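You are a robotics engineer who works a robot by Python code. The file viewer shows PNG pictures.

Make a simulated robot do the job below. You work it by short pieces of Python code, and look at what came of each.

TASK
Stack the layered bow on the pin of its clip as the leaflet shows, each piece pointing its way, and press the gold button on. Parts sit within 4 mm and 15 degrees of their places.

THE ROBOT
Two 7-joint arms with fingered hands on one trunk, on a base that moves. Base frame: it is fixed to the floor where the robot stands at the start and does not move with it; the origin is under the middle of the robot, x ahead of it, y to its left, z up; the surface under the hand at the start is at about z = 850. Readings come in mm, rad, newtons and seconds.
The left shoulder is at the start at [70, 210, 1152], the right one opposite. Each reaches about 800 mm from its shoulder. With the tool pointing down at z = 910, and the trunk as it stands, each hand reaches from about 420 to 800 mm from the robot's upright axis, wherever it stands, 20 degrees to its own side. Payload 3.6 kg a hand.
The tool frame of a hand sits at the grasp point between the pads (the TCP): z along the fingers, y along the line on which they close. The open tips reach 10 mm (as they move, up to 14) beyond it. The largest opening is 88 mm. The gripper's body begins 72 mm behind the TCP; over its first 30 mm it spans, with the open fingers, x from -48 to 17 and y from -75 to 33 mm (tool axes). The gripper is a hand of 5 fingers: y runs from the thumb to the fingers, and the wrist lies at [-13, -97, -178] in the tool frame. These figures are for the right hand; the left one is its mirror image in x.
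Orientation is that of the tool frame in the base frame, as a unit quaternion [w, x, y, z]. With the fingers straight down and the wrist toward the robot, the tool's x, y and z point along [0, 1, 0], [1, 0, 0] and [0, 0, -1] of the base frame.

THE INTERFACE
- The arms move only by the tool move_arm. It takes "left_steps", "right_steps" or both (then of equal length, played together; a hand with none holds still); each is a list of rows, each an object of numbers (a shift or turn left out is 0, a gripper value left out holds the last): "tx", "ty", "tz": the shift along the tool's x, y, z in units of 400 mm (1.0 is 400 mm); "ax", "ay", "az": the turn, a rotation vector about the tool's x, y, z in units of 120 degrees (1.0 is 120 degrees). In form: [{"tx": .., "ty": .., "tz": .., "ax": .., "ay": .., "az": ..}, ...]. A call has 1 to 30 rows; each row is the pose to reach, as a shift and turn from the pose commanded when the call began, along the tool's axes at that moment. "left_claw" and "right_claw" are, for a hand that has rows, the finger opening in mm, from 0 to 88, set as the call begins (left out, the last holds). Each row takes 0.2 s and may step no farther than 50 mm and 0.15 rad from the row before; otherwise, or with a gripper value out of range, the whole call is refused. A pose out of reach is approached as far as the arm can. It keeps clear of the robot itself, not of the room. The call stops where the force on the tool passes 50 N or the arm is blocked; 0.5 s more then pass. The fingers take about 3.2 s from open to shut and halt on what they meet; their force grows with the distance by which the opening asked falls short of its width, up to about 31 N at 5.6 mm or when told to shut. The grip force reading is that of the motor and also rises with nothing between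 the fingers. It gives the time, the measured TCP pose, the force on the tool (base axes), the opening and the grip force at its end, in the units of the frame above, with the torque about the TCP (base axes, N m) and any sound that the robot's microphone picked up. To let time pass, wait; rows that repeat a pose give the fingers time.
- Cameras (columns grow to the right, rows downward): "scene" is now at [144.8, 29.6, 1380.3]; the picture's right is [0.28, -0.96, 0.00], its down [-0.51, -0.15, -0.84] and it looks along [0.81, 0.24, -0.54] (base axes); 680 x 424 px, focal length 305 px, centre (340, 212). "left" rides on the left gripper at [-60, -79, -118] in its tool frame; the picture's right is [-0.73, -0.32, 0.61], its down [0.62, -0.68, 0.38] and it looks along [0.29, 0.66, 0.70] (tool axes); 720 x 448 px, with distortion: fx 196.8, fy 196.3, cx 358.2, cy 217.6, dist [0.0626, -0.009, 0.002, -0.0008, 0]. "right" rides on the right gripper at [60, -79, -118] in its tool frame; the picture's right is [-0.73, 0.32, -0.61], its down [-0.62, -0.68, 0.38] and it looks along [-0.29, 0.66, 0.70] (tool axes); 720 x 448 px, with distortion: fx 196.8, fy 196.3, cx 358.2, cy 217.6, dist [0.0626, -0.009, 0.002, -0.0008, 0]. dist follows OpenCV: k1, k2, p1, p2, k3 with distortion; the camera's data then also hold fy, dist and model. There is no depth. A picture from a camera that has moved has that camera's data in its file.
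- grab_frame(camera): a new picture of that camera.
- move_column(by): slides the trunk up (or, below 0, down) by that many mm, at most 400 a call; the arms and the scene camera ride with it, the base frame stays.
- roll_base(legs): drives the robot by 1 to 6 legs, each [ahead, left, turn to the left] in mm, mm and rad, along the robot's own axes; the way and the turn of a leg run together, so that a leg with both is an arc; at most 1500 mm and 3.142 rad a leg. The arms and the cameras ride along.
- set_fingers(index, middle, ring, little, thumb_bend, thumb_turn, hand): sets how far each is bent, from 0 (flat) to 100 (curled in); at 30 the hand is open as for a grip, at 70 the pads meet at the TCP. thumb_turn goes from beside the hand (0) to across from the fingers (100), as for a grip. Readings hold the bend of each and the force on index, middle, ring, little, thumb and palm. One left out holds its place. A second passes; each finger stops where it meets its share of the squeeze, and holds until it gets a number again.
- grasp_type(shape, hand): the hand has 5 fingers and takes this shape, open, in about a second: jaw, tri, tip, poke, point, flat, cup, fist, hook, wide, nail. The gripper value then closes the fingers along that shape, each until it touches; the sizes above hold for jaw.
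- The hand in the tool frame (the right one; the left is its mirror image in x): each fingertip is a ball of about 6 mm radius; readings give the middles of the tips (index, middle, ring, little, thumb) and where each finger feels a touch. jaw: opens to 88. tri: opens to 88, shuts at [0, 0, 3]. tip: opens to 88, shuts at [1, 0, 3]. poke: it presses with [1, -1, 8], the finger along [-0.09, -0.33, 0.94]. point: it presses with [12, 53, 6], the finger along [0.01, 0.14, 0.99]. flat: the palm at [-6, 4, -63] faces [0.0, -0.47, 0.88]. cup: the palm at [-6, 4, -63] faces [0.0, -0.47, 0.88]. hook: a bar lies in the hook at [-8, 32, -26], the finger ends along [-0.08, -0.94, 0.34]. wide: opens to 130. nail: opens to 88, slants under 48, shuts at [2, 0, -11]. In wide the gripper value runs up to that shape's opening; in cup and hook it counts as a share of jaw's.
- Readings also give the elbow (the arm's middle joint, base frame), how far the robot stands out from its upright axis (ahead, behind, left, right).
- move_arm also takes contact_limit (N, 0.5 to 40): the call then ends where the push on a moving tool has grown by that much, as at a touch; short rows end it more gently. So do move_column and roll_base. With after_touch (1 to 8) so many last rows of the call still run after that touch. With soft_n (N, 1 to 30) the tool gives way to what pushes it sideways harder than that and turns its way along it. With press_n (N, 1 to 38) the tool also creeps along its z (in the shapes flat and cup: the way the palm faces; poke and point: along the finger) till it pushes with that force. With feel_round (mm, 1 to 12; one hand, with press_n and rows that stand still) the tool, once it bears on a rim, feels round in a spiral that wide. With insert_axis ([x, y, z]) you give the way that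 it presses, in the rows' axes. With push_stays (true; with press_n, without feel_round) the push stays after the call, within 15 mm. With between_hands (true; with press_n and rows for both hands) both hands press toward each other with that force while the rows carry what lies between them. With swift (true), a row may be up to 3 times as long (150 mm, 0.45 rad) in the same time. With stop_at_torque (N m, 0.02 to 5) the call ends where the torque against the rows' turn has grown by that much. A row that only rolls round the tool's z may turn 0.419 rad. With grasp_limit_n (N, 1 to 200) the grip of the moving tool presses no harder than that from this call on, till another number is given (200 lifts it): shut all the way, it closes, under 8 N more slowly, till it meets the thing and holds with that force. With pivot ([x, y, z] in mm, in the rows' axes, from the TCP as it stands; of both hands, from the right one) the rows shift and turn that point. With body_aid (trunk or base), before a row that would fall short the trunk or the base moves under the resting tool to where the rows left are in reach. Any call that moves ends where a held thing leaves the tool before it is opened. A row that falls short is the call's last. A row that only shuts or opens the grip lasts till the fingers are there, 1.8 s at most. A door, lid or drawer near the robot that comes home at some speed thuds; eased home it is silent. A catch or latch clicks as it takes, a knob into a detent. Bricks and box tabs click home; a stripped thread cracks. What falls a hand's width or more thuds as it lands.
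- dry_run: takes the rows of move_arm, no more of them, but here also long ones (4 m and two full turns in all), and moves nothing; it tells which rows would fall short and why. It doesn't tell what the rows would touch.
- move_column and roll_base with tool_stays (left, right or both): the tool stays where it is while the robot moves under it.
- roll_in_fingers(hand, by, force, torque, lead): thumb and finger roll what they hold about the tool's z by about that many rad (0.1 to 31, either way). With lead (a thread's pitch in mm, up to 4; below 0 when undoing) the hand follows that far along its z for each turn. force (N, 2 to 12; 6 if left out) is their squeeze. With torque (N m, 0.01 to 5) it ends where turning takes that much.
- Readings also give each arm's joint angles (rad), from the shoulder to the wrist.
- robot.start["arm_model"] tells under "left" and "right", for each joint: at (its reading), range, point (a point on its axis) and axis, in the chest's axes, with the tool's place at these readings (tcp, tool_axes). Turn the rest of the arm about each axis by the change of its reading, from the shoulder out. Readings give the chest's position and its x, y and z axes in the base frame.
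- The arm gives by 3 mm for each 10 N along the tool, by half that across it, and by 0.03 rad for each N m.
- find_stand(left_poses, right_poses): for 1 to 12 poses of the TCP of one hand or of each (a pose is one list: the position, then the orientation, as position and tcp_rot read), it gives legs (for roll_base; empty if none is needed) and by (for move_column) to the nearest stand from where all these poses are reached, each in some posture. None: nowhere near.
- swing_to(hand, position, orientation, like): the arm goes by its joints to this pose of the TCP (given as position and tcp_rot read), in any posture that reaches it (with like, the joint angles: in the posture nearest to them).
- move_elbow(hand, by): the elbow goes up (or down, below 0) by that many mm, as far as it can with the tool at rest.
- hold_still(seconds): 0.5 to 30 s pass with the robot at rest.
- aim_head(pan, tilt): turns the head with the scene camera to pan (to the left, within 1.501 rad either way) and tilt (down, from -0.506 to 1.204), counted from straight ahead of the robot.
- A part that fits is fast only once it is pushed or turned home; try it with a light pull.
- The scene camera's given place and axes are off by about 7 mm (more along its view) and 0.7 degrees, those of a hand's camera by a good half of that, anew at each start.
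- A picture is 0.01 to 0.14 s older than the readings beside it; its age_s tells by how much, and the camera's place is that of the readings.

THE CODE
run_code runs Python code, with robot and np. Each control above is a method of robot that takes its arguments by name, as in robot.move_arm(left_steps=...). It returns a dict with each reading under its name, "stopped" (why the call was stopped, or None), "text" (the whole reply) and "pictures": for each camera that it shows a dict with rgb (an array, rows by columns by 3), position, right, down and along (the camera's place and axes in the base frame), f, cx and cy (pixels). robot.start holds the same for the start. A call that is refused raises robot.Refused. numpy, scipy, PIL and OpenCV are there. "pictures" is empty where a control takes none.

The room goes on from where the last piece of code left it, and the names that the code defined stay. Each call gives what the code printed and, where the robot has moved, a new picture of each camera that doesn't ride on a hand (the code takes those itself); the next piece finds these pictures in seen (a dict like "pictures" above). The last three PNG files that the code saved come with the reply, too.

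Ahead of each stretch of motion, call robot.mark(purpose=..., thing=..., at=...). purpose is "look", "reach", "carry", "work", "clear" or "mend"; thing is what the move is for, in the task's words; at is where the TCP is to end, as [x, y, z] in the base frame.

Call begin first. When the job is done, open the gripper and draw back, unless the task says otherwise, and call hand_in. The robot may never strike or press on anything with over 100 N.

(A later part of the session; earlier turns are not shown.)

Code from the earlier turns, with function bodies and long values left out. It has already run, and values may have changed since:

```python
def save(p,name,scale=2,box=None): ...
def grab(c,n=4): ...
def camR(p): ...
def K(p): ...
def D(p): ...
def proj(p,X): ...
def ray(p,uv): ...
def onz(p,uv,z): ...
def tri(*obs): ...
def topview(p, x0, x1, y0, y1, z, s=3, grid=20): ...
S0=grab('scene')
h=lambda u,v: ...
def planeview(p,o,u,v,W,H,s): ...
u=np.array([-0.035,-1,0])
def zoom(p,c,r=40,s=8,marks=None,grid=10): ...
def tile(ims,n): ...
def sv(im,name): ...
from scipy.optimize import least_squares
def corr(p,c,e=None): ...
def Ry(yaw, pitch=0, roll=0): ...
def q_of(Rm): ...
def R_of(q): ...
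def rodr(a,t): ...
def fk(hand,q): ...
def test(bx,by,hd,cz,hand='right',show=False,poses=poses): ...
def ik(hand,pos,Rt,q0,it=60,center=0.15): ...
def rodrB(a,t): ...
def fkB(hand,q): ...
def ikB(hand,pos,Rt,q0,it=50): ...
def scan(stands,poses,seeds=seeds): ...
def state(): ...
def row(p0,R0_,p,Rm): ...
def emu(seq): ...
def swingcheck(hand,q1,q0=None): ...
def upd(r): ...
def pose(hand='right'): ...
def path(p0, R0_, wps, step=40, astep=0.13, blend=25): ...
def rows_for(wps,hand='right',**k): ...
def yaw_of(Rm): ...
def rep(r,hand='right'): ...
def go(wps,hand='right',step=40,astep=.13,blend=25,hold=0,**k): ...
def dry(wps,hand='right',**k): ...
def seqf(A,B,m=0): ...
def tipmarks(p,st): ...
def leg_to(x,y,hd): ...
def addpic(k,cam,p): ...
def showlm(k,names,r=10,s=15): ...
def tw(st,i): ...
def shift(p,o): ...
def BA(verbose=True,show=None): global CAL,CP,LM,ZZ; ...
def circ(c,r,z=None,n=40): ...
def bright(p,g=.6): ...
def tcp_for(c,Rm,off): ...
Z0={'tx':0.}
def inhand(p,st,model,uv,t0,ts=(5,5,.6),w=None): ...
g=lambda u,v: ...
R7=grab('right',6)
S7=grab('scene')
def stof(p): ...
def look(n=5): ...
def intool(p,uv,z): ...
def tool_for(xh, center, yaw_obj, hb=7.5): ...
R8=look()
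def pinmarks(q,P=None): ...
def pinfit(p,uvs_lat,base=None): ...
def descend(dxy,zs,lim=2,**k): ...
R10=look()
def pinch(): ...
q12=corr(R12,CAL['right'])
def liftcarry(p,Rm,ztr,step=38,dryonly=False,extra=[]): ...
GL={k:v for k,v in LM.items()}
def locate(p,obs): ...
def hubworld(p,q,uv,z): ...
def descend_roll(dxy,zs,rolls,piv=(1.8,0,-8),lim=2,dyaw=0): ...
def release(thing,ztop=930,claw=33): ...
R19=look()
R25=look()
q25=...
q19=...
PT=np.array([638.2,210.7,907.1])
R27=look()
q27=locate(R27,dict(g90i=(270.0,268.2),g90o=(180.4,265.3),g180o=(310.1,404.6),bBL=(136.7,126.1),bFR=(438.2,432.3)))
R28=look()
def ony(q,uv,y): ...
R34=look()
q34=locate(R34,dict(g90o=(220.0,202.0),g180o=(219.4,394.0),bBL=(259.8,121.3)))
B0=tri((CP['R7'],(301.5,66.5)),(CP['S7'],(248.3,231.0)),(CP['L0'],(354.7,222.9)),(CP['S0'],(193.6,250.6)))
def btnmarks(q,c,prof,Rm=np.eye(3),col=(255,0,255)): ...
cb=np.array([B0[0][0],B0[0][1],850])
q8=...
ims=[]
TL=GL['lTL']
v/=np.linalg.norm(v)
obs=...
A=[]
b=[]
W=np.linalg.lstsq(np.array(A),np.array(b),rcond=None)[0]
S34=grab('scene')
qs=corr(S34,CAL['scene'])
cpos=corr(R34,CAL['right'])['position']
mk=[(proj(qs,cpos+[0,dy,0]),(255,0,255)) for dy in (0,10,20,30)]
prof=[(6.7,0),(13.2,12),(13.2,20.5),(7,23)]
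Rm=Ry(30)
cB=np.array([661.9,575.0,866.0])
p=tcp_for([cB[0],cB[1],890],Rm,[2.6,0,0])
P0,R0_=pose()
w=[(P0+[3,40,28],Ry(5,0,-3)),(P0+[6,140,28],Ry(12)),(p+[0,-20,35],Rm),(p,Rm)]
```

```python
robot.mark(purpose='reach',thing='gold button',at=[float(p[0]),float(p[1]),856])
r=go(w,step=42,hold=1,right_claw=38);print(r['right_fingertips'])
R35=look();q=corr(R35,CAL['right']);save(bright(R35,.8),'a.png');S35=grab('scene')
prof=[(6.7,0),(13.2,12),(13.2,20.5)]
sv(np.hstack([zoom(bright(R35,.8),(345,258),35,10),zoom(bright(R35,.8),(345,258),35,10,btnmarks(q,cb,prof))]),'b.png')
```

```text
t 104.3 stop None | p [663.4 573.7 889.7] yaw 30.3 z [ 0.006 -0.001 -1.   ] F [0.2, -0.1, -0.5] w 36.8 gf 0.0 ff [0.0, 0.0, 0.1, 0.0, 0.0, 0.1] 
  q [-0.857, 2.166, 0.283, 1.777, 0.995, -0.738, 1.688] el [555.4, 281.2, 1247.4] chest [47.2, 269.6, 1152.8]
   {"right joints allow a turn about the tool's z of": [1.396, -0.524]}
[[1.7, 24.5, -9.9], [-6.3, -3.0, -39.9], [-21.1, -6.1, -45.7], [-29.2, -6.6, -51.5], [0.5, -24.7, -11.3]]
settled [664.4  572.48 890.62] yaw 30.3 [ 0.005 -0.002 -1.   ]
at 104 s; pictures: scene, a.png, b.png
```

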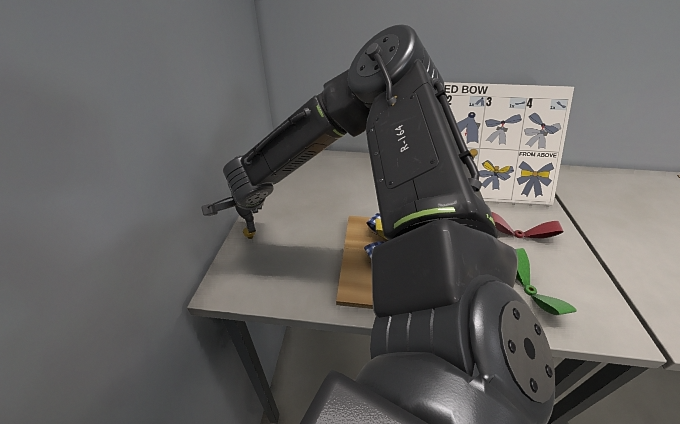

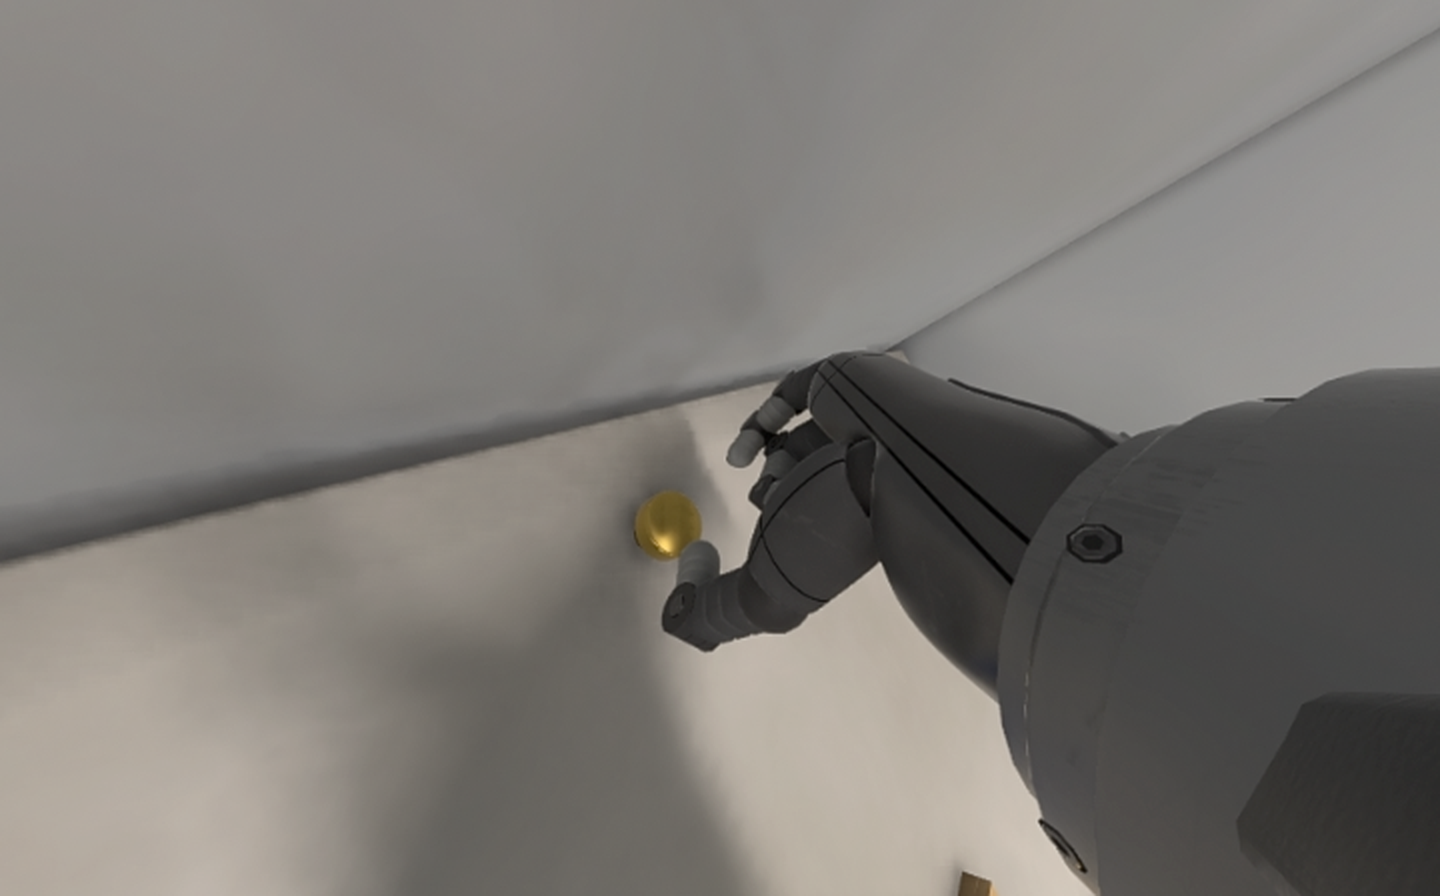

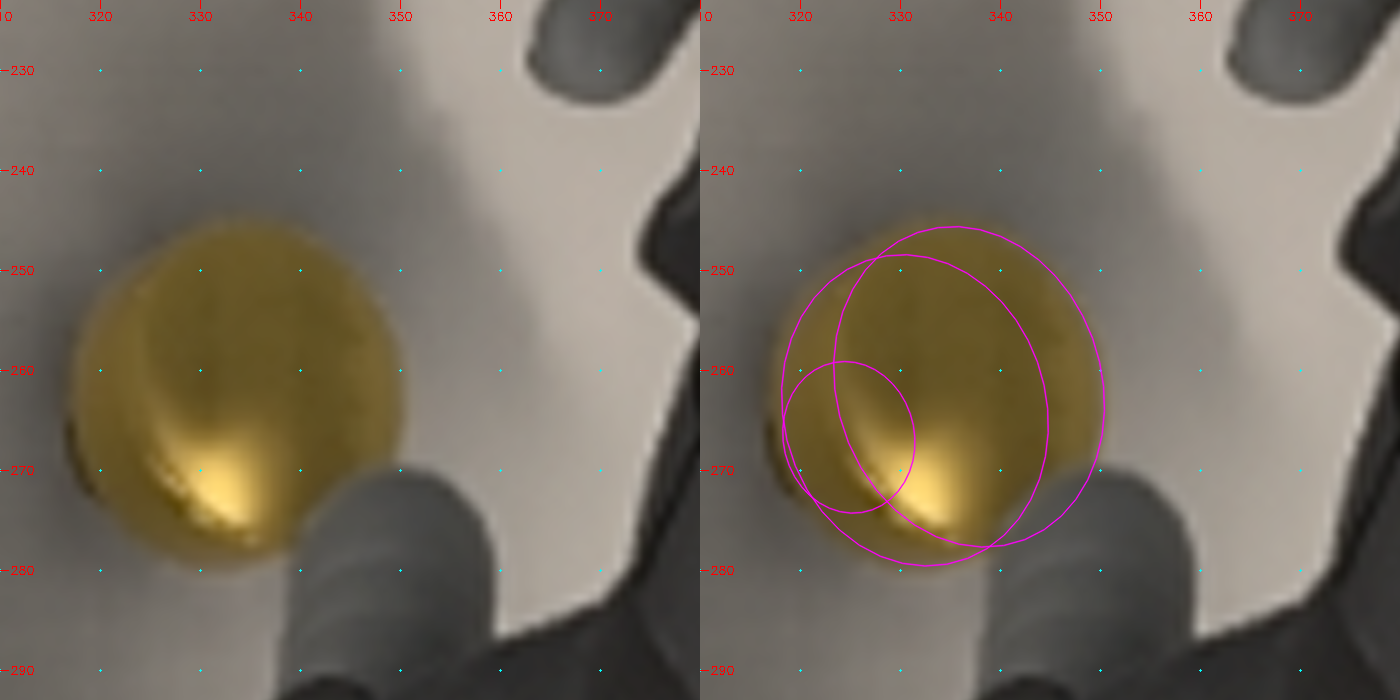

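```python
from scipy.ndimage import map_coordinates
from scipy.spatial import ConvexHull
def outline(p,c,skip=(),rmax=27):
    im=p['rgb'].astype(float);ch=(im[...,0]-im[...,2]);pts=[]
    for a in range(0,360,6):
        if any(lo<=a<=hi for lo,hi in skip): continue
        t=np.radians(a);rr=np.arange(8,rmax,.1);uu=c[0]+rr*np.cos(t);vv=c[1]+rr*np.sin(t)
        pr=map_coordinates(ch,[vv,uu],order=3);gdt=-np.gradient(pr);i=int(np.argmax(gdt*(rr>12.5)));sl=slice(max(0,i-12),i+13);wg=np.clip(gdt[sl],0,None)**2
        r_=(rr[sl]*wg).sum()/wg.sum();pts.append((c[0]+r_*np.cos(t),c[1]+r_*np.sin(t)))
    return np.array(pts)
def sild(q,c,R_,hh,pts,Rm=np.eye(3)):
    X=np.vstack([circ([0,0,0],R_,-hh,60),circ([0,0,0],R_,hh,60)])@Rm.T+c;H=ConvexHull(proj(q,X)).equations
    return (pts@H[:,:2].T+H[:,2]).max(1)
o35=outline(R35,(333.8,262.2),[(20,72),(140,172)])
s=least_squares(lambda x:sild(q,[x[0],x[1],866.2],x[2],x[3],o35),[662,575,13.3,4.3],loss='soft_l1',f_scale=.3);print(s.x,np.abs(s.fun).mean())
BX=s.x
addpic('R35','right',R35)
sv(np.hstack([zoom(bright(R35,.8),(334,262),24,12,[(a,(0,255,0)) for a in o35]+btnmarks(q,[BX[0],BX[1],866.2],[(BX[2],-BX[3]),(BX[2],BX[3]),(7,-16.2)]))]+showlm('R35',['bBL'],12,24)),'a.png')
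```

```text
[661.6968387  576.50343207  11.92940843   6.33848313] 0.8481516725800285
R35 bBL [494.4 438.1]
at 104 s; pictures: a.png
```

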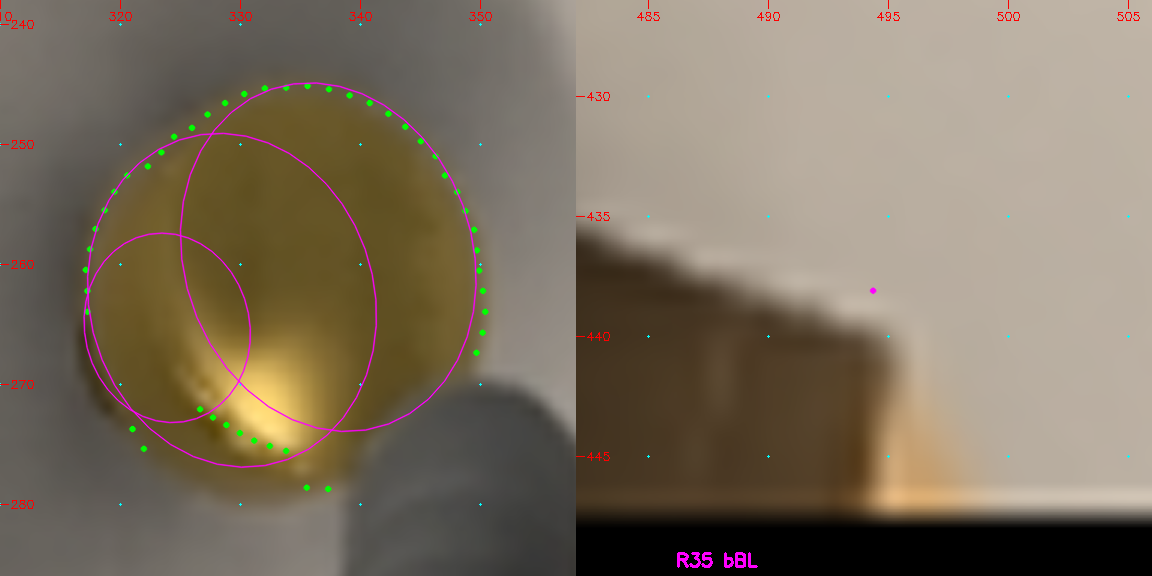

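```python
def outline(p,c,skip=(),rmax=27,rmin=12.5,cap=70):
    im=p['rgb'].astype(float);ch=np.minimum(im[...,0]-im[...,2],cap);pts=[]
    for a in range(0,360,6):
        if any(lo<=a<=hi for lo,hi in skip): continue
        t=np.radians(a);rr=np.arange(8,rmax,.1);uu=c[0]+rr*np.cos(t);vv=c[1]+rr*np.sin(t)
        pr=map_coordinates(ch,[vv,uu],order=3);gdt=-np.gradient(pr);i=int(np.argmax(gdt*(rr>rmin)));sl=slice(max(0,i-12),i+13);wg=np.clip(gdt[sl],0,None)**2
        r_=(rr[sl]*wg).sum()/wg.sum();pts.append((c[0]+r_*np.cos(t),c[1]+r_*np.sin(t)))
    return np.array(pts)
o35=outline(R35,(333.8,262.2),[(20,72),(140,172)],rmin=15)
s=least_squares(lambda x:sild(q,[x[0],x[1],866.2],x[2],x[3],o35),[662,575,13.3,4.3],loss='soft_l1',f_scale=.3);print(s.x,np.abs(s.fun).mean())
BX=s.x;assert np.abs(s.fun).mean()<.3
OFFB=np.array([2.8,0.3,-11.0])
p=tcp_for([BX[0],BX[1],866.0],Rm,OFFB);print(p)
r=go([(p+[0,0,18],Rm),(p,Rm)],step=14,blend=5,hold=1)
R36=look();q=corr(R36,CAL['right']);S36=grab('scene');P0,R0_=pose()
sv(np.hstack([zoom(bright(R36,.7),(360,250),32,11),zoom(bright(R36,.7),(360,250),32,11,btnmarks(q,P0+R0_@OFFB,[(BX[2],-BX[3]),(BX[2],BX[3]),(7,-16.2)]))]),'b.png')
sv(zoom(bright(S36),(250,228),24,15),'a.png')
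```

```text
[661.4708806  575.37693958  13.2947533    4.80938133] 0.21018321355311995
[662.61107298 572.80206844 855.        ]
t 105.7 stop None | p [661.1 574.  856.2] yaw 29.7 z [-0.005 -0.001 -1.   ] F [-0.6, 1.6, -0.6] w 36.8 gf 0.1 ff [0.0, 0.2, 0.0, 0.1, 0.0, 0.0] 
  q [-0.984, 2.176, 0.325, 1.744, 0.908, -0.714, 1.789] el [560.8, 295.3, 1228.5] chest [47.2, 269.7, 1152.8]
   {"right joints allow a turn about the tool's z of": [1.047, -1.571]}
settled [661.68 572.13 854.98] yaw 29.8 [-0.004 -0.002 -1.   ]
at 106 s; pictures: scene, b.png, a.png
```

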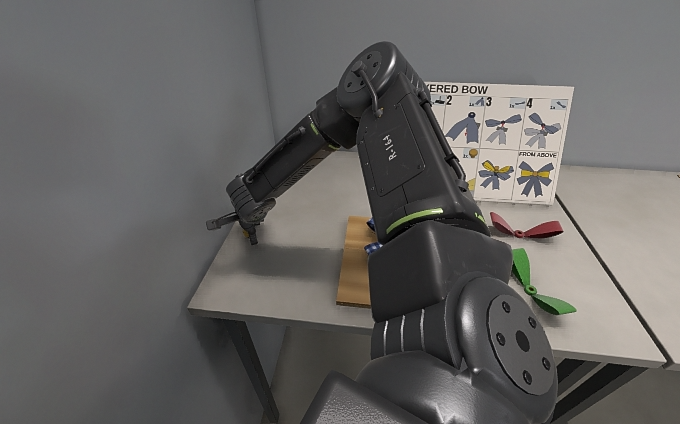

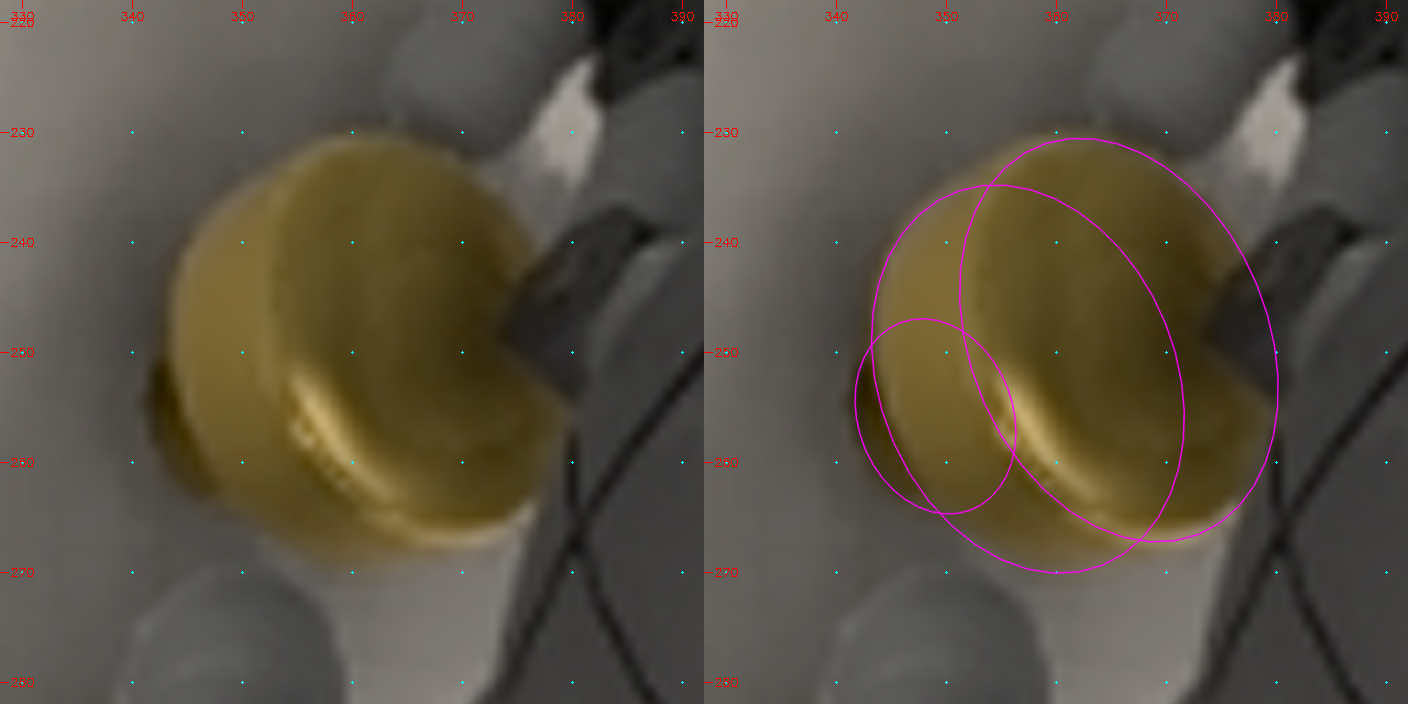

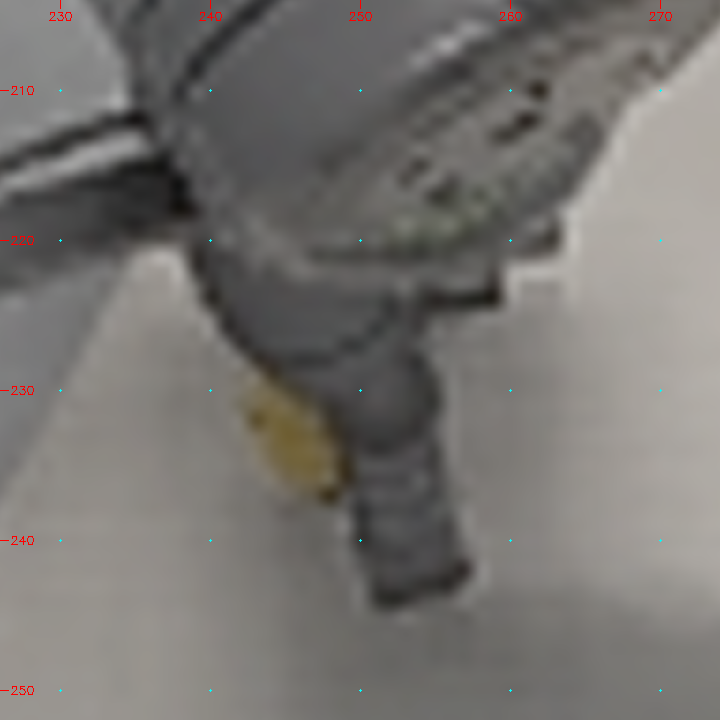

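```python
r=upd(robot.move_arm(right_steps=[Z0]*2,right_claw=0,grasp_limit_n=7.5));rep(r);print(r['right_fingertips'])
R37=look();q=corr(R37,CAL['right']);P0,R0_=pose()
PROF=[(BX[2],-BX[3]),(BX[2],BX[3]),(7.2,-16.6)]
sv(np.hstack([zoom(bright(R37,.7),(360,250),32,11),zoom(bright(R37,.7),(360,250),32,11,btnmarks(q,P0+R0_@OFFB,PROF))]),'b.png')
```

```text
t 107.6 stop None | p [661.2 574.  856.2] yaw 29.7 z [-0.004  0.    -1.   ] F [-0.5, -0.6, -0.1] w 21.3 gf 7.3 ff [7.5, 0.0, 0.0, 0.1, 7.5, 0.1] 
  q [-0.984, 2.176, 0.325, 1.744, 0.908, -0.714, 1.789] el [560.8, 295.3, 1228.5] chest [47.2, 269.7, 1152.8]
   {'left_mean force': [0.05, -0.2, -0.19], 'right_mean force': [0.1, 0.08, 0.23], 'right_touch': [[1.9, 12.9, -9.5], None, None, None, [1.3, -14.6, -11.3]], "right joints allow a turn about the tool's z of": [1.047, -1.571]}
[[2.4, 15.5, -9.4], [-6.9, -3.3, -47.6], [-21.6, -5.7, -52.2], [-29.5, -6.7, -56.7], [1.9, -18.6, -10.8]]
settled [661.78 572.12 855.08] yaw 29.8 [-0.004 -0.002 -1.   ]
at 108 s; pictures: scene, b.png
```

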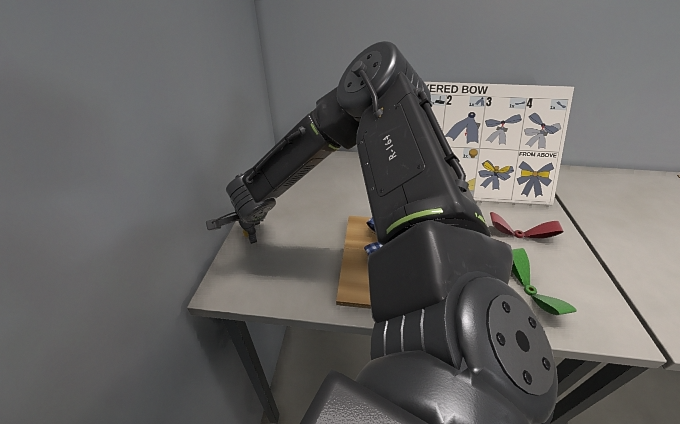

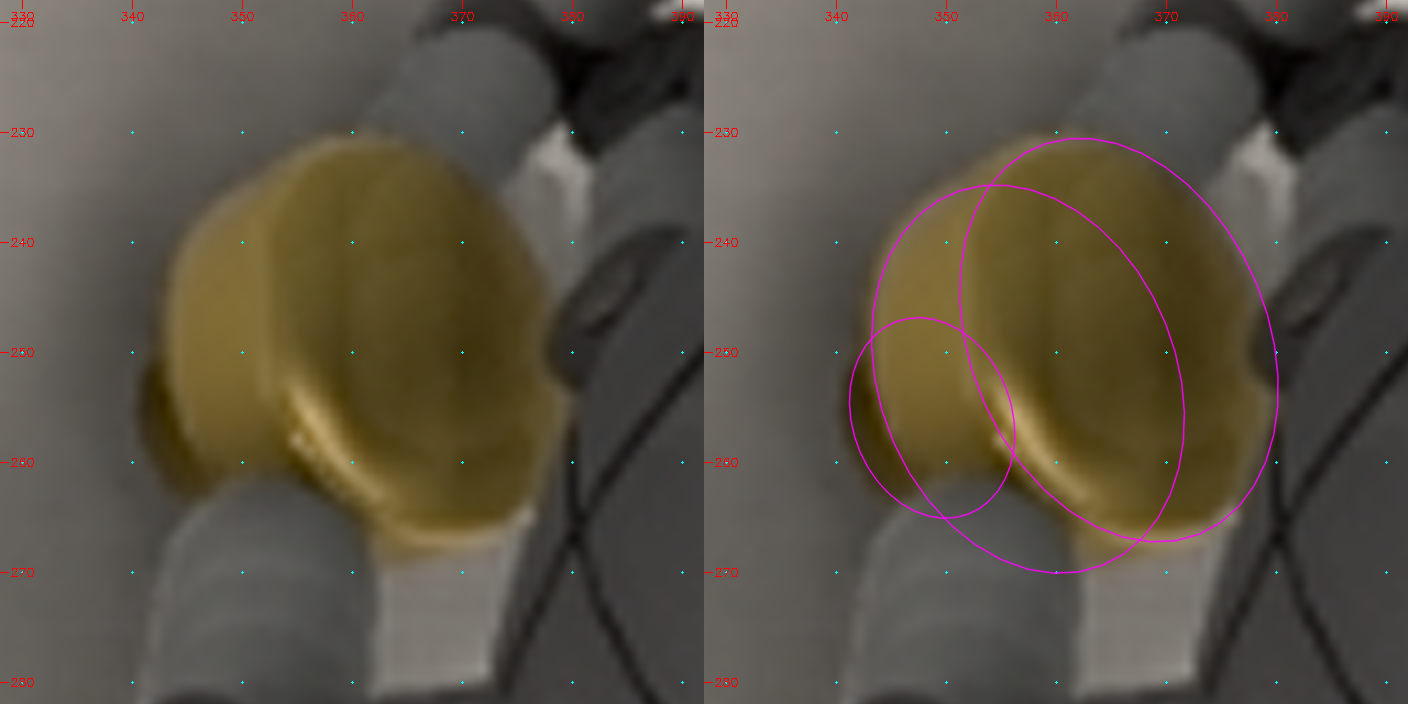

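```python
Rm=Ry(20);OFFS=np.array([3.0,-0.1,5.4])   # the socket's mouth in the tool frame
p=tcp_for(PT+[0.5,-2.2,8],Rm,OFFS)
robot.mark(purpose='carry',thing='gold button',at=[float(p[0]),float(p[1]),902])
r=liftcarry(p,Rm,962)
if r:
    R38=look();S38=grab('scene');q=corr(R38,CAL['right']);save(bright(R38,.8),'a.png');P0,R0_=pose()
    sv(np.hstack([zoom(bright(R38,.7),(352,254),32,12),zoom(bright(R38,.7),(352,254),32,12,btnmarks(q,P0+R0_@OFFB,PROF))]),'b.png')
    addpic('R38','right',R38);sv(tile(showlm('R38',['g90o','g180o','g270o','bBL','bFL','lTL'],14,12)+[zoom(bright(S38),(408,230),21,8)],4),'c.png')
```

```text
19 every row is in reach
t 111.7 stop None | p [640.  205.8 919.6] yaw 20.4 z [ 0.     0.007 -1.   ] F [-0.1, -0.2, 0.3] w 21.3 gf 7.7 ff [7.4, 0.0, 0.1, 0.0, 7.3, 0.1] 
  q [0.756, 2.44, -1.607, 2.283, 0.607, -0.36, 1.545] el [402.3, 18.7, 1307.5] chest [47.0, 268.9, 1150.7]
   {'right_touch': [[2.5, 12.6, -9.7], None, None, None, [0.9, -13.9, -10.6]], "right joints allow a turn about the tool's z of": [3.142, -6.283]}
settled [638.91 205.3  917.5 ] yaw 20.3 [ 0.     0.005 -1.   ]
R38 g90o [260.  183.7]
R38 g180o [193.  364.9]
R38 g270o [371.2 353.4]
R38 bBL [311.9 134.8]
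R38 bFL [-1000. -1000.]
R38 lTL [592.5  56.3]
at 112 s; pictures: scene, a.png, b.png, c.png
```

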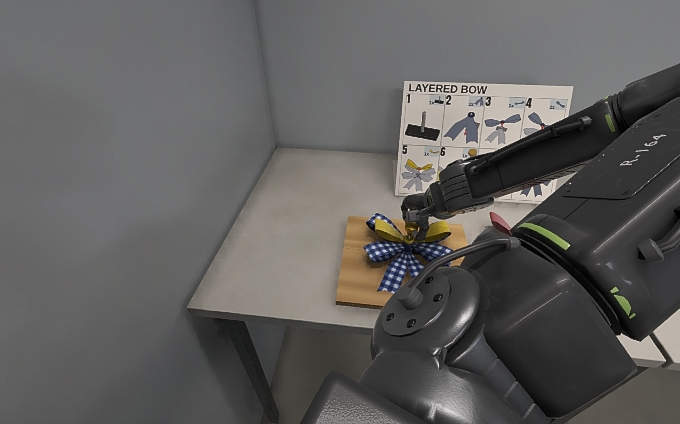

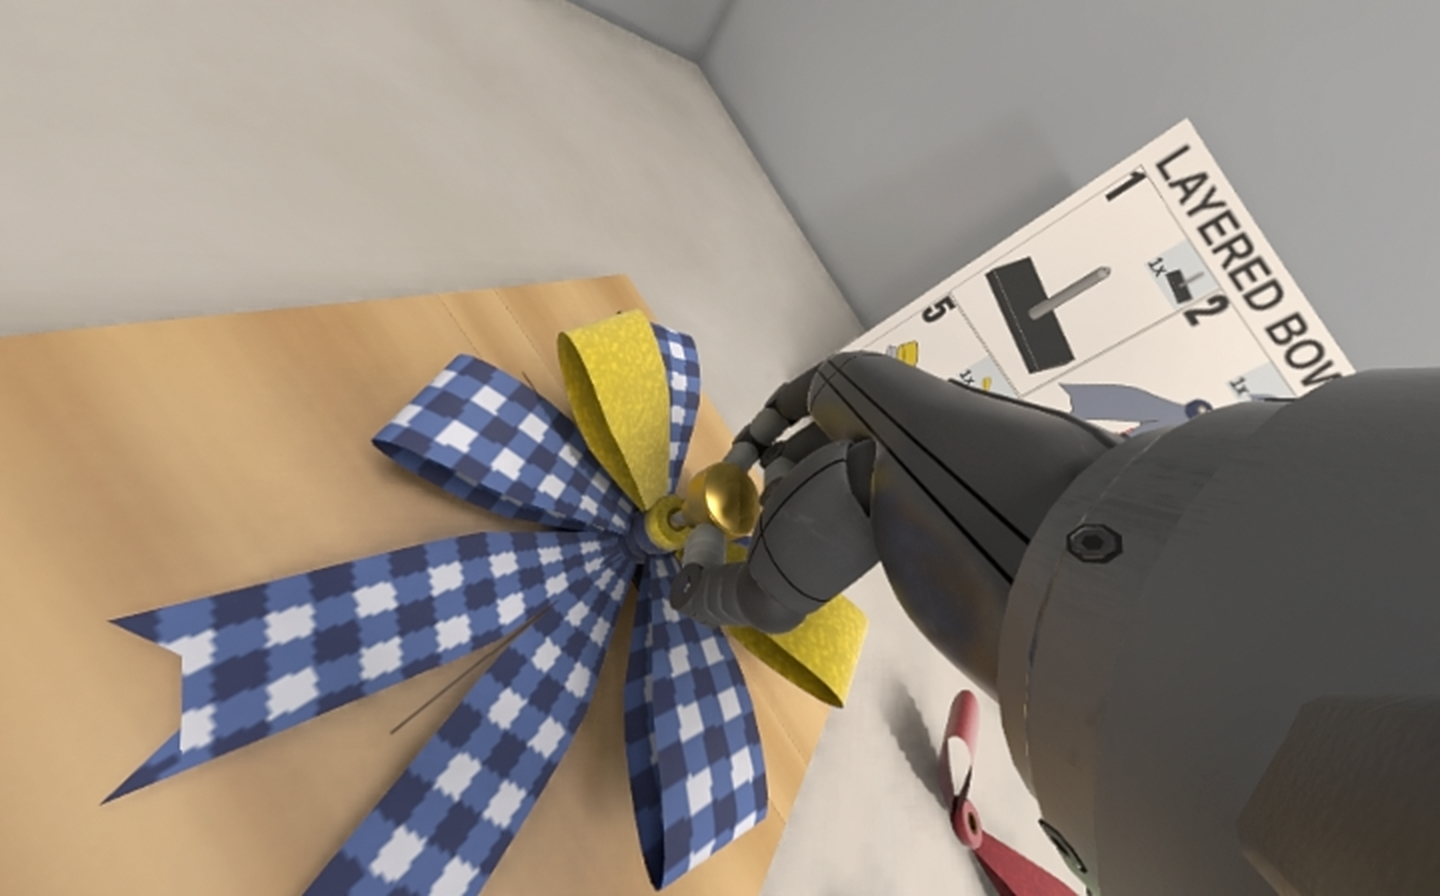

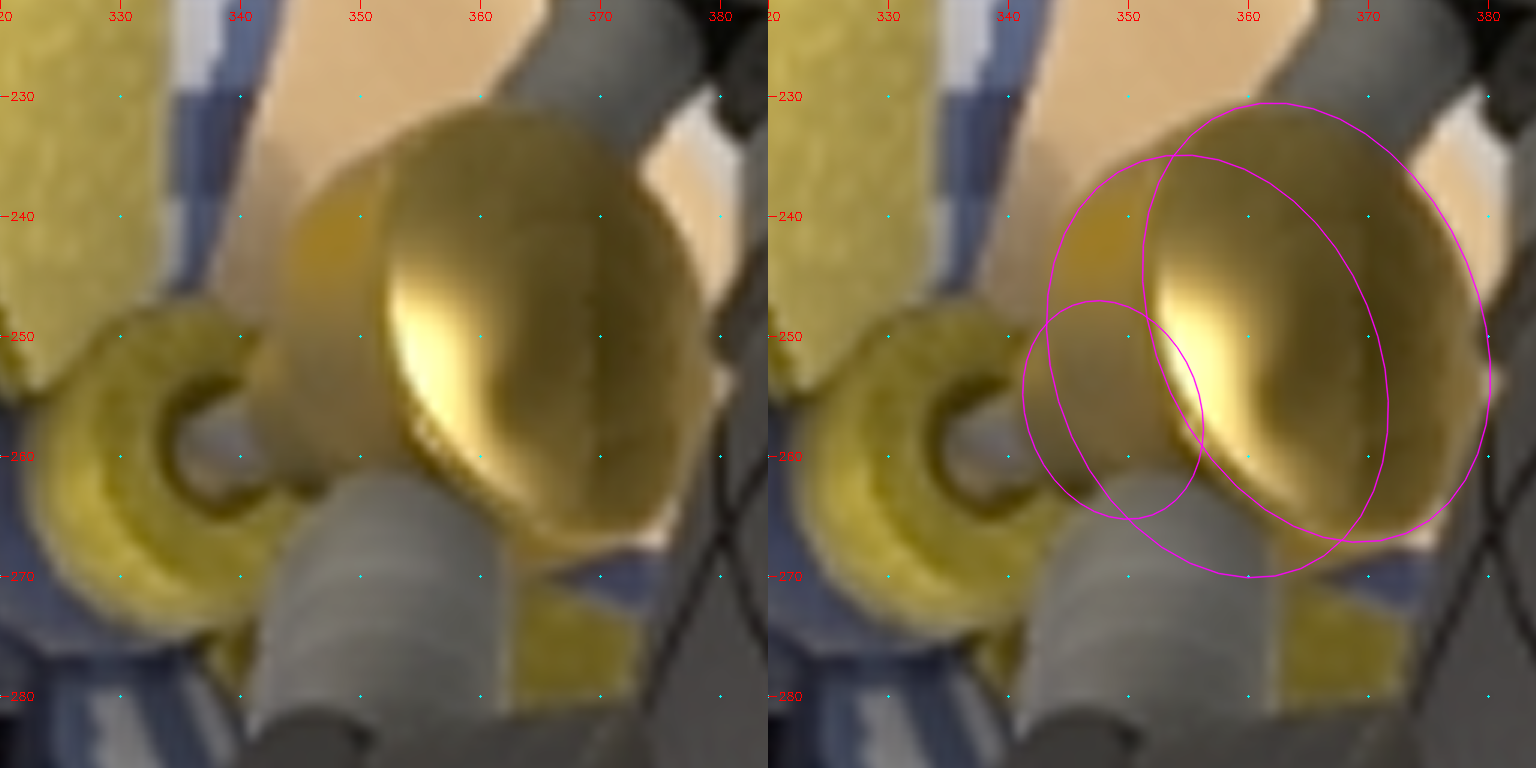

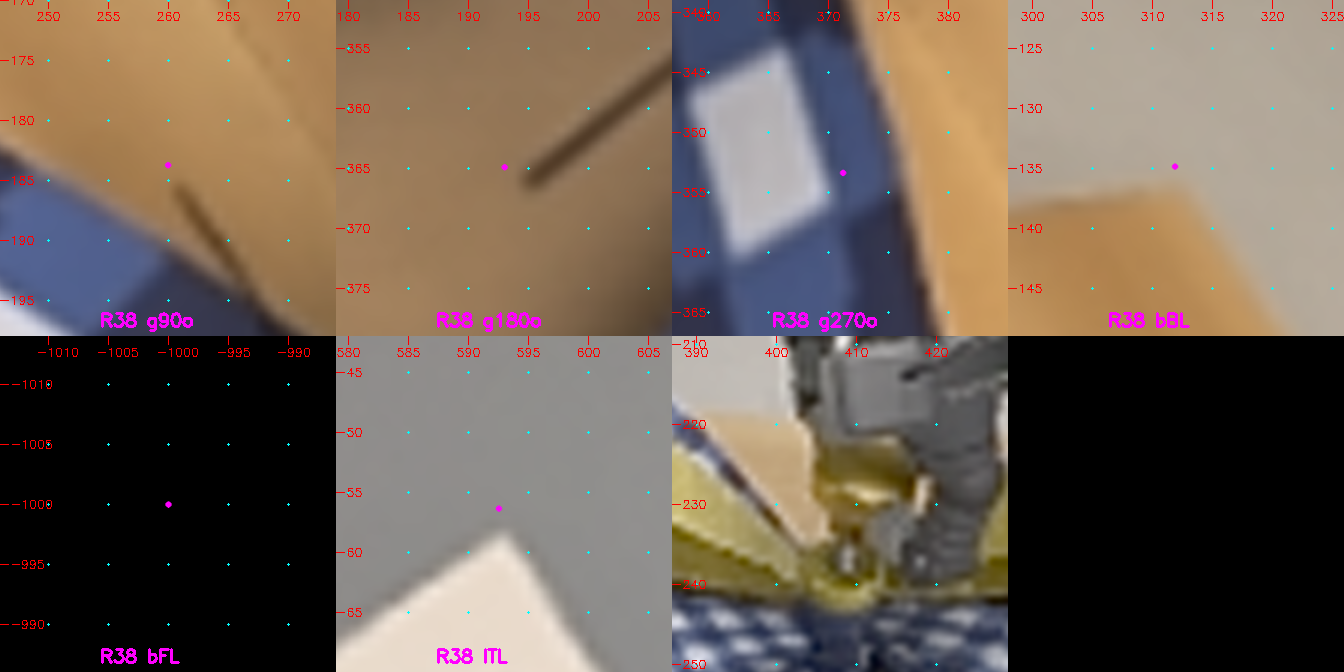

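```python
q38=locate(R38,dict(g90o=(260.8,185.6),g180o=(194.7,366.4),bBL=(312.4,136.1),lTL=(593.2,58.0)))
print('yellow eyelet',tri((q34,(324.6,262.5)),(q38,(338.0,259.3))),[onz(q38,(338.0,259.3),z).round(1) for z in (896,897,898)])
def toolpt(p,q_,t):
    st=stof(p);X=np.array(st['right_position'])+R_of(st['right_tcp_rot'])@np.array(t);q0=corr(p,CAL['right'])
    return q_['position']+camR(q_)@(camR(q0).T@(X-q0['position']))
sock=toolpt(R38,q38,OFFS);print('socket',sock,'head',toolpt(R38,q38,OFFB),'pin',PT)
qs=corr(S38,CAL['scene']);d0=np.array([408.7,234.8])-proj(corr(S7,CAL['scene']),PT)[0]
mk=[(m+d0,c_) for m,c_ in btnmarks(qs,toolpt(R38,q38,OFFB),PROF)]+[(proj(qs,circ(PT,3,897))+d0,(0,255,0))]
sv(np.hstack([zoom(bright(R38,.7),(342,257),15,20,[(proj(q38,circ(PT,3,897)),(0,255,0)),(proj(q38,circ(PT,1.8)),(0,255,0)),(proj(q38,circ(sock,7.2)),(255,0,255))]),zoom(bright(S38),(410,232),15,20),zoom(bright(S38),(410,232),15,20,mk)]),'a.png')
```

```text
cam shift [0.2  1.55 1.28] [-0.06 -0.1  -0.06] res [[0.1, -0.1], [-0.0, 0.0], [0.1, 0.2], [-0.2, -0.2]]
yellow eyelet (array([638.6, 210.6, 897.9]), array([0., 0.])) [array([639.9, 210.2, 896. ]), array([639.2, 210.4, 897. ]), array([638.5, 210.6, 898. ])]
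socket [637.74769041 209.65042001 913.21423573] head [638.2236734  209.53078437 929.61298957] pin [638.2 210.7 907.1]
at 112 s; pictures: a.png
```

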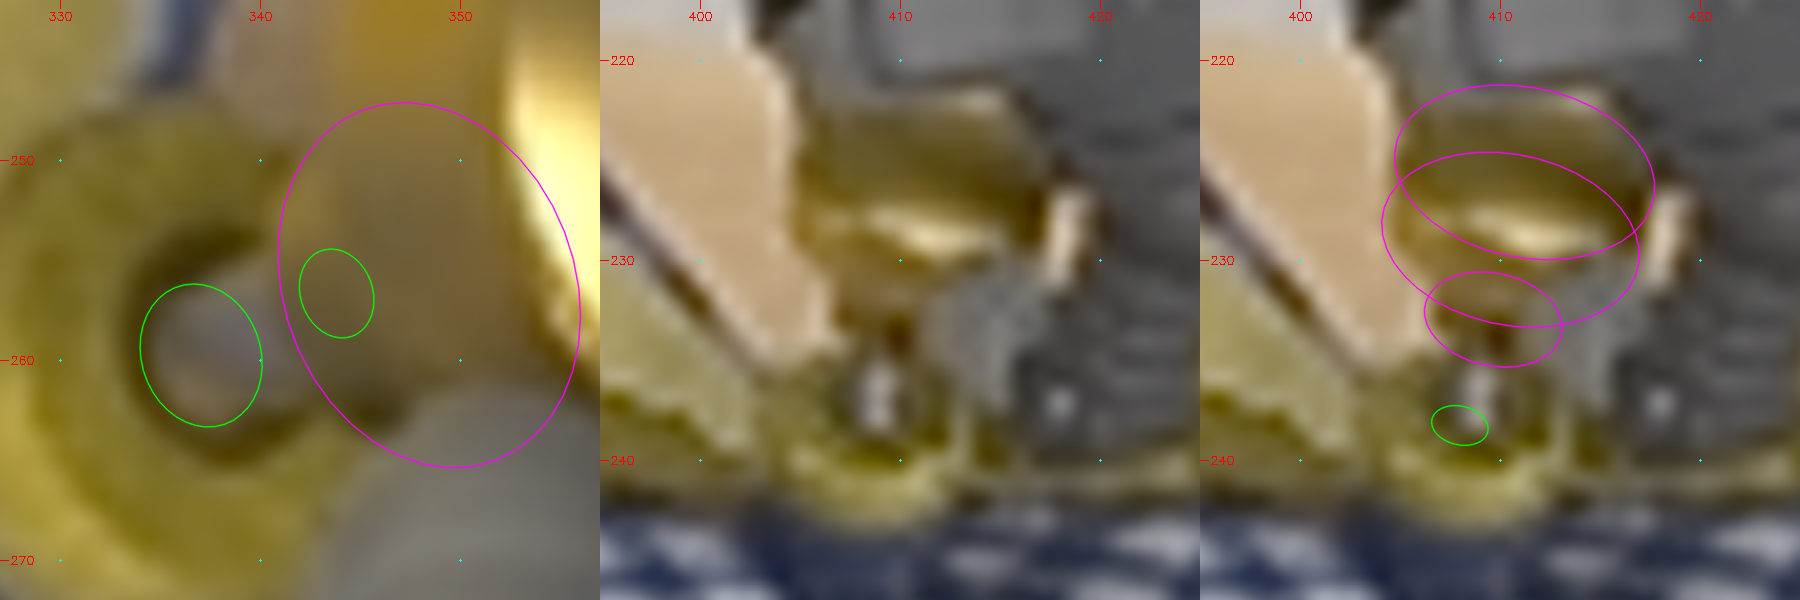

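```python
r=descend([0.6,1.05],[1,2.5,4,5,6,7,8,9,10,11,12,13,14,15,16,17],lim=3)
def btnlook(tag):
    p=look();q=corr(p,CAL['right']);P0,R0_=pose();s_=grab('scene')
    sv(np.hstack([zoom(bright(p,.7),(352,254),32,10),zoom(bright(p,.7),(352,254),32,10,btnmarks(q,P0+R0_@OFFB,PROF)),zoom(bright(s_),(409,235),16,20)]),'b.png')
    addpic(tag,'right',p);sv(tile(showlm(tag,['g90o','g180o','bBL','lTL'],10,16),4),'c.png');return p
R39=btnlook('R39')
```

```text
t 113.3 stop stopped in row 6 (right hand): the force on the tool changed by as much as was asked; the commanded pose now lies on the row's line, as far along as the tool got | p [640.8 206.6 915.5] yaw 20.1 z [-0.001  0.006 -1.   ] F [-0.1, -1.3, 2.0] w 22.5 gf 7.8 ff [9.4, 0.0, 0.0, 0.1, 9.5, 0.0] 
  q [0.761, 2.429, -1.609, 2.278, 0.604, -0.368, 1.546] el [408.6, 23.7, 1304.1] chest [46.8, 269.0, 1150.7]
   {'right_touch': [[2.9, 12.3, -11.0], None, None, None, [1.2, -15.6, -12.0]], "right joints allow a turn about the tool's z of": [3.142, -6.283], 'stopped in row 6 (right hand)': "the force on the tool changed by as much as was asked; the commanded pose now lies on the row's line, as far along as the tool got"}
settled [640.72 205.61 915.99] yaw 20.3 [ 0.002  0.004 -1.   ]
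R39 g90o [258.8 183.6]
R39 g180o [189.3 368.9]
R39 bBL [311.6 134.4]
R39 lTL [594.3  56. ]
at 113 s; pictures: scene, b.png, c.png
```

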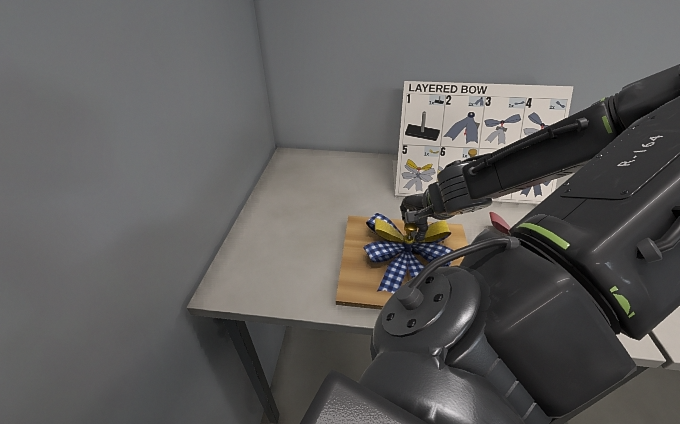

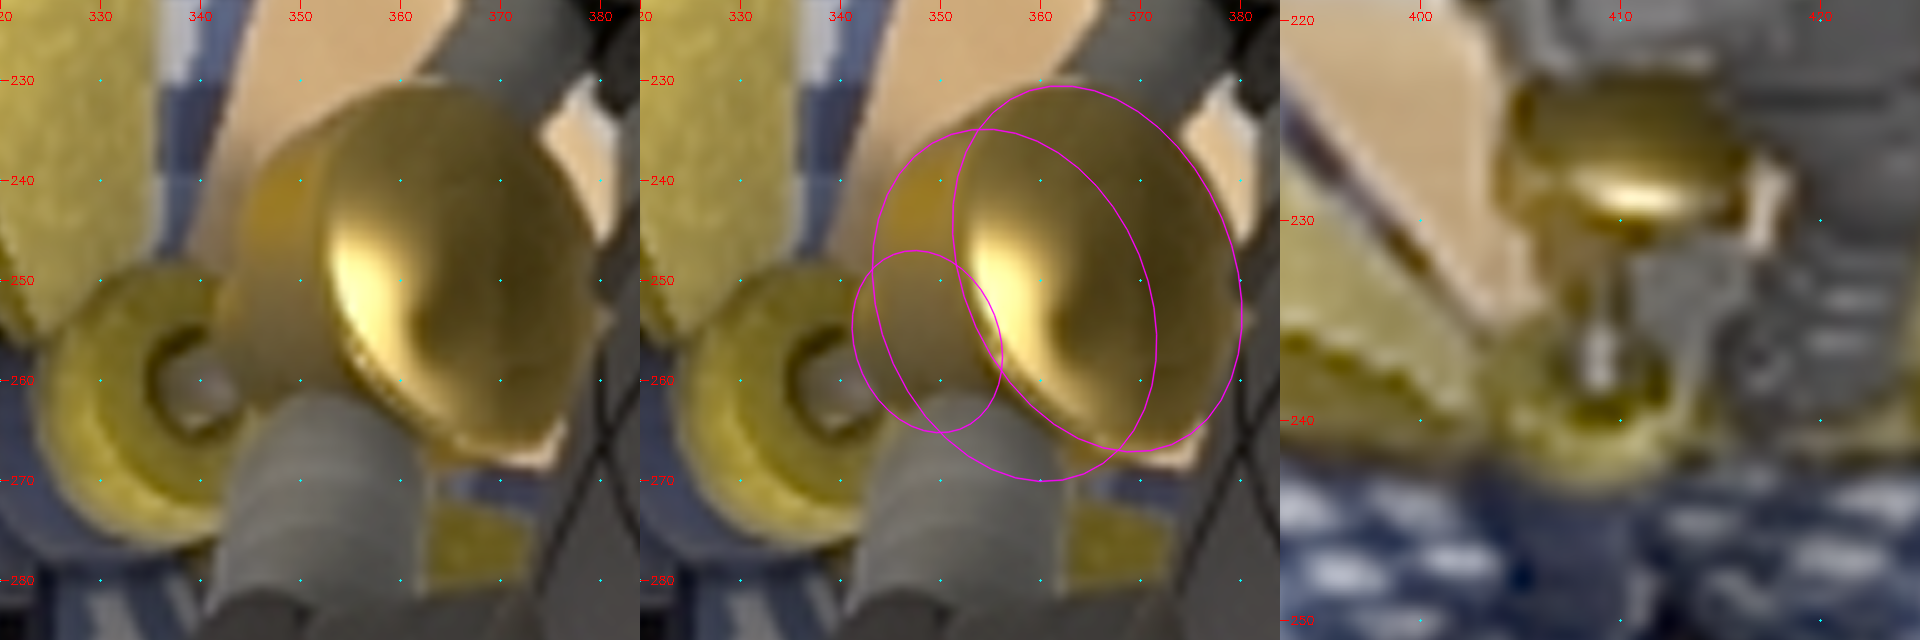

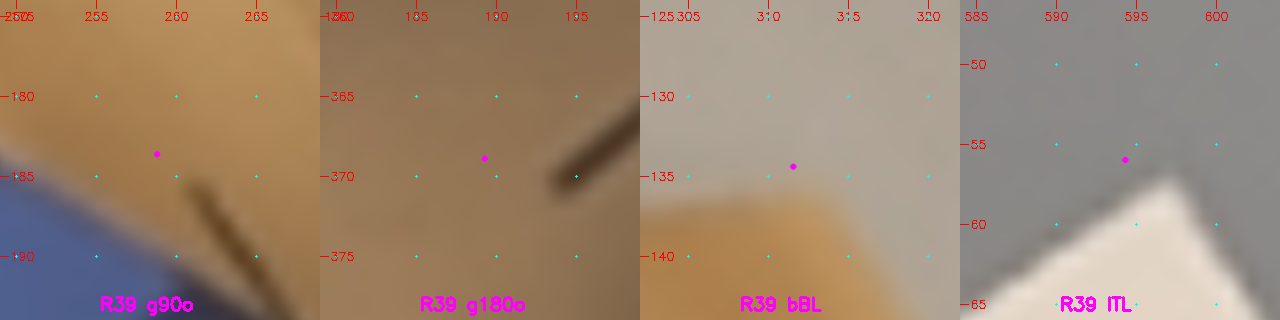

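```python
q39=locate(R39,dict(g90o=(261.0,185.4),g180o=(193.7,370.9),bBL=(313.5,135.4),lTL=(597.3,56.5)))
sock=toolpt(R39,q39,OFFS+[0,0,-.8]);print('socket',sock,'pin',PT,'eyelet',onz(q39,(339.5,260.2),897.9))
print(r['text'])
```

```text
cam shift [-0.12  2.62  0.15] [-0.18 -0.14 -0.01] res [[0.2, -0.0], [-0.1, -0.0], [-0.3, 0.1], [-0.3, -0.2]]
socket [638.98878671 210.8395723  911.22008628] pin [638.2 210.7 907.1] eyelet [638.56725819 210.8917964  897.9       ]
clock: 113.3
left_position: [-181.2, 462.4, 480.9]
left_tcp_rot: [0.038, 0.456, 0.885, 0.079]
left_wrist_force: [-0.1, -0.2, -0.1]
left_wrist_torque: [0.0, 0.01, -0.02]
left_gripper_width: 87.7
left_grip_force: 0.1
left_shape: jaw
left_bend: [30.0, 30.0, 30.0, 30.0, 30.0, 97.0]
left_finger forces: [0.0, 0.0, 0.0, 0.0, 0.1, 0.0]
left_fingertips: [[-4.8, 48.7, 2.1], [9.3, 49.8, 3.5], [22.9, 50.2, 0.4], [36.7, 47.6, -16.5], [-0.2, -49.5, 1.2]]
left_joint angles: [0.105, 0.747, -2.135, 1.08, -1.463, -1.101, 2.69]
left_elbow: [-285.0, 505.1, 910.6]
right_position: [640.8, 206.6, 915.5]
right_tcp_rot: [-0.002, 0.573, 0.82, 0.002]
right_wrist_force: [-0.1, -1.3, 2.0]
right_wrist_torque: [0.0, 0.0, 0.01]
right_gripper_width: 22.5
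right_grip_force: 7.8
right_shape: nail
right_bend: [71.0, 100.0, 100.0, 100.0, 50.0, 100.0]
right_finger forces: [9.4, 0.0, 0.0, 0.1, 9.5, 0.0]
right_fingertips: [[2.5, 16.6, -10.7], [-6.9, -2.4, -47.8], [-21.0, -4.9, -55.5], [-30.7, -4.9, -58.8], [1.9, -18.6, -10.8]]
right_touch: [[2.9, 12.3, -11.0], -, -, -, [1.2, -15.6, -12.0]]
right_joint angles: [0.761, 2.429, -1.609, 2.278, 0.604, -0.368, 1.546]
right_elbow: [408.6, 23.7, 1304.1]
right joints allow a turn about the tool's z of: [3.142, -6.283]
trunk travel left (down, up): [-688.0, 252.0]
robot x, y, heading: [48.1, 270.7, 1.145]
stands out: [267.0, 267.0, 474.0, 616.0]
chest position: [46.8, 269.0, 1150.7]
chest axes: [[0.4139, 0.9103, 0.0003], [-0.9103, 0.4139, 0.0003], [0.0002, -0.0003, 1.0]]
head pan, tilt: [-1.049, 0.721]
stopped in row 6 (right hand): the force on the tool changed by as much as was asked; the commanded pose now lies on the row's line, as far along as the tool got
at 113 s; pictures: none, as the robot has not moved
```

```python
def zon(q_,uv,xy):
    d=ray(q_,uv);o=q_['position'];t=((np.array(xy)-o[:2])@d[:2])/(d[:2]@d[:2]);X=o+t*d;return X.round(1)
q10=corr(R10,CAL['right']);hb=onz(q10,(361.9,248.7),870.3);print('R10',hb,zon(q10,(392.7,225.5),hb[:2]))
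for nm,q_,uv in (('R19',q19,(342.3,261.3)),('R27',q27,(340.2,257.8)),('R34',q34,(332,260.7))): print(nm,zon(q_,uv,PT[:2]))
ims=[]
for p_,q_,P_ in ((R10,q10,np.r_[hb[:2],0]),(R19,q19,PT),(R27,q27,PT),(R34,q34,PT)):
    uv=proj(q_,[P_[0],P_[1],905])[0]
    ims.append(zoom(bright(p_,.8),uv,10,20,[(proj(q_,circ(P_,1.75,907.1)),(255,0,255)),(proj(q_,circ(P_,1.75,910)),(0,255,0))],5))
    ims.append(zoom(bright(p_,.8),uv,10,20,None,5))
sv(tile(ims[0::2]+ims[1::2],4),'a.png')
```

```text
R10 [636.25120586 209.16321143 870.3       ] [635.1 210.1 906.5]
R19 [638.2 210.6 907.8]
R27 [637.9 210.6 907.9]
R34 [637.9 210.3 909.4]
at 113 s; pictures: a.png
```

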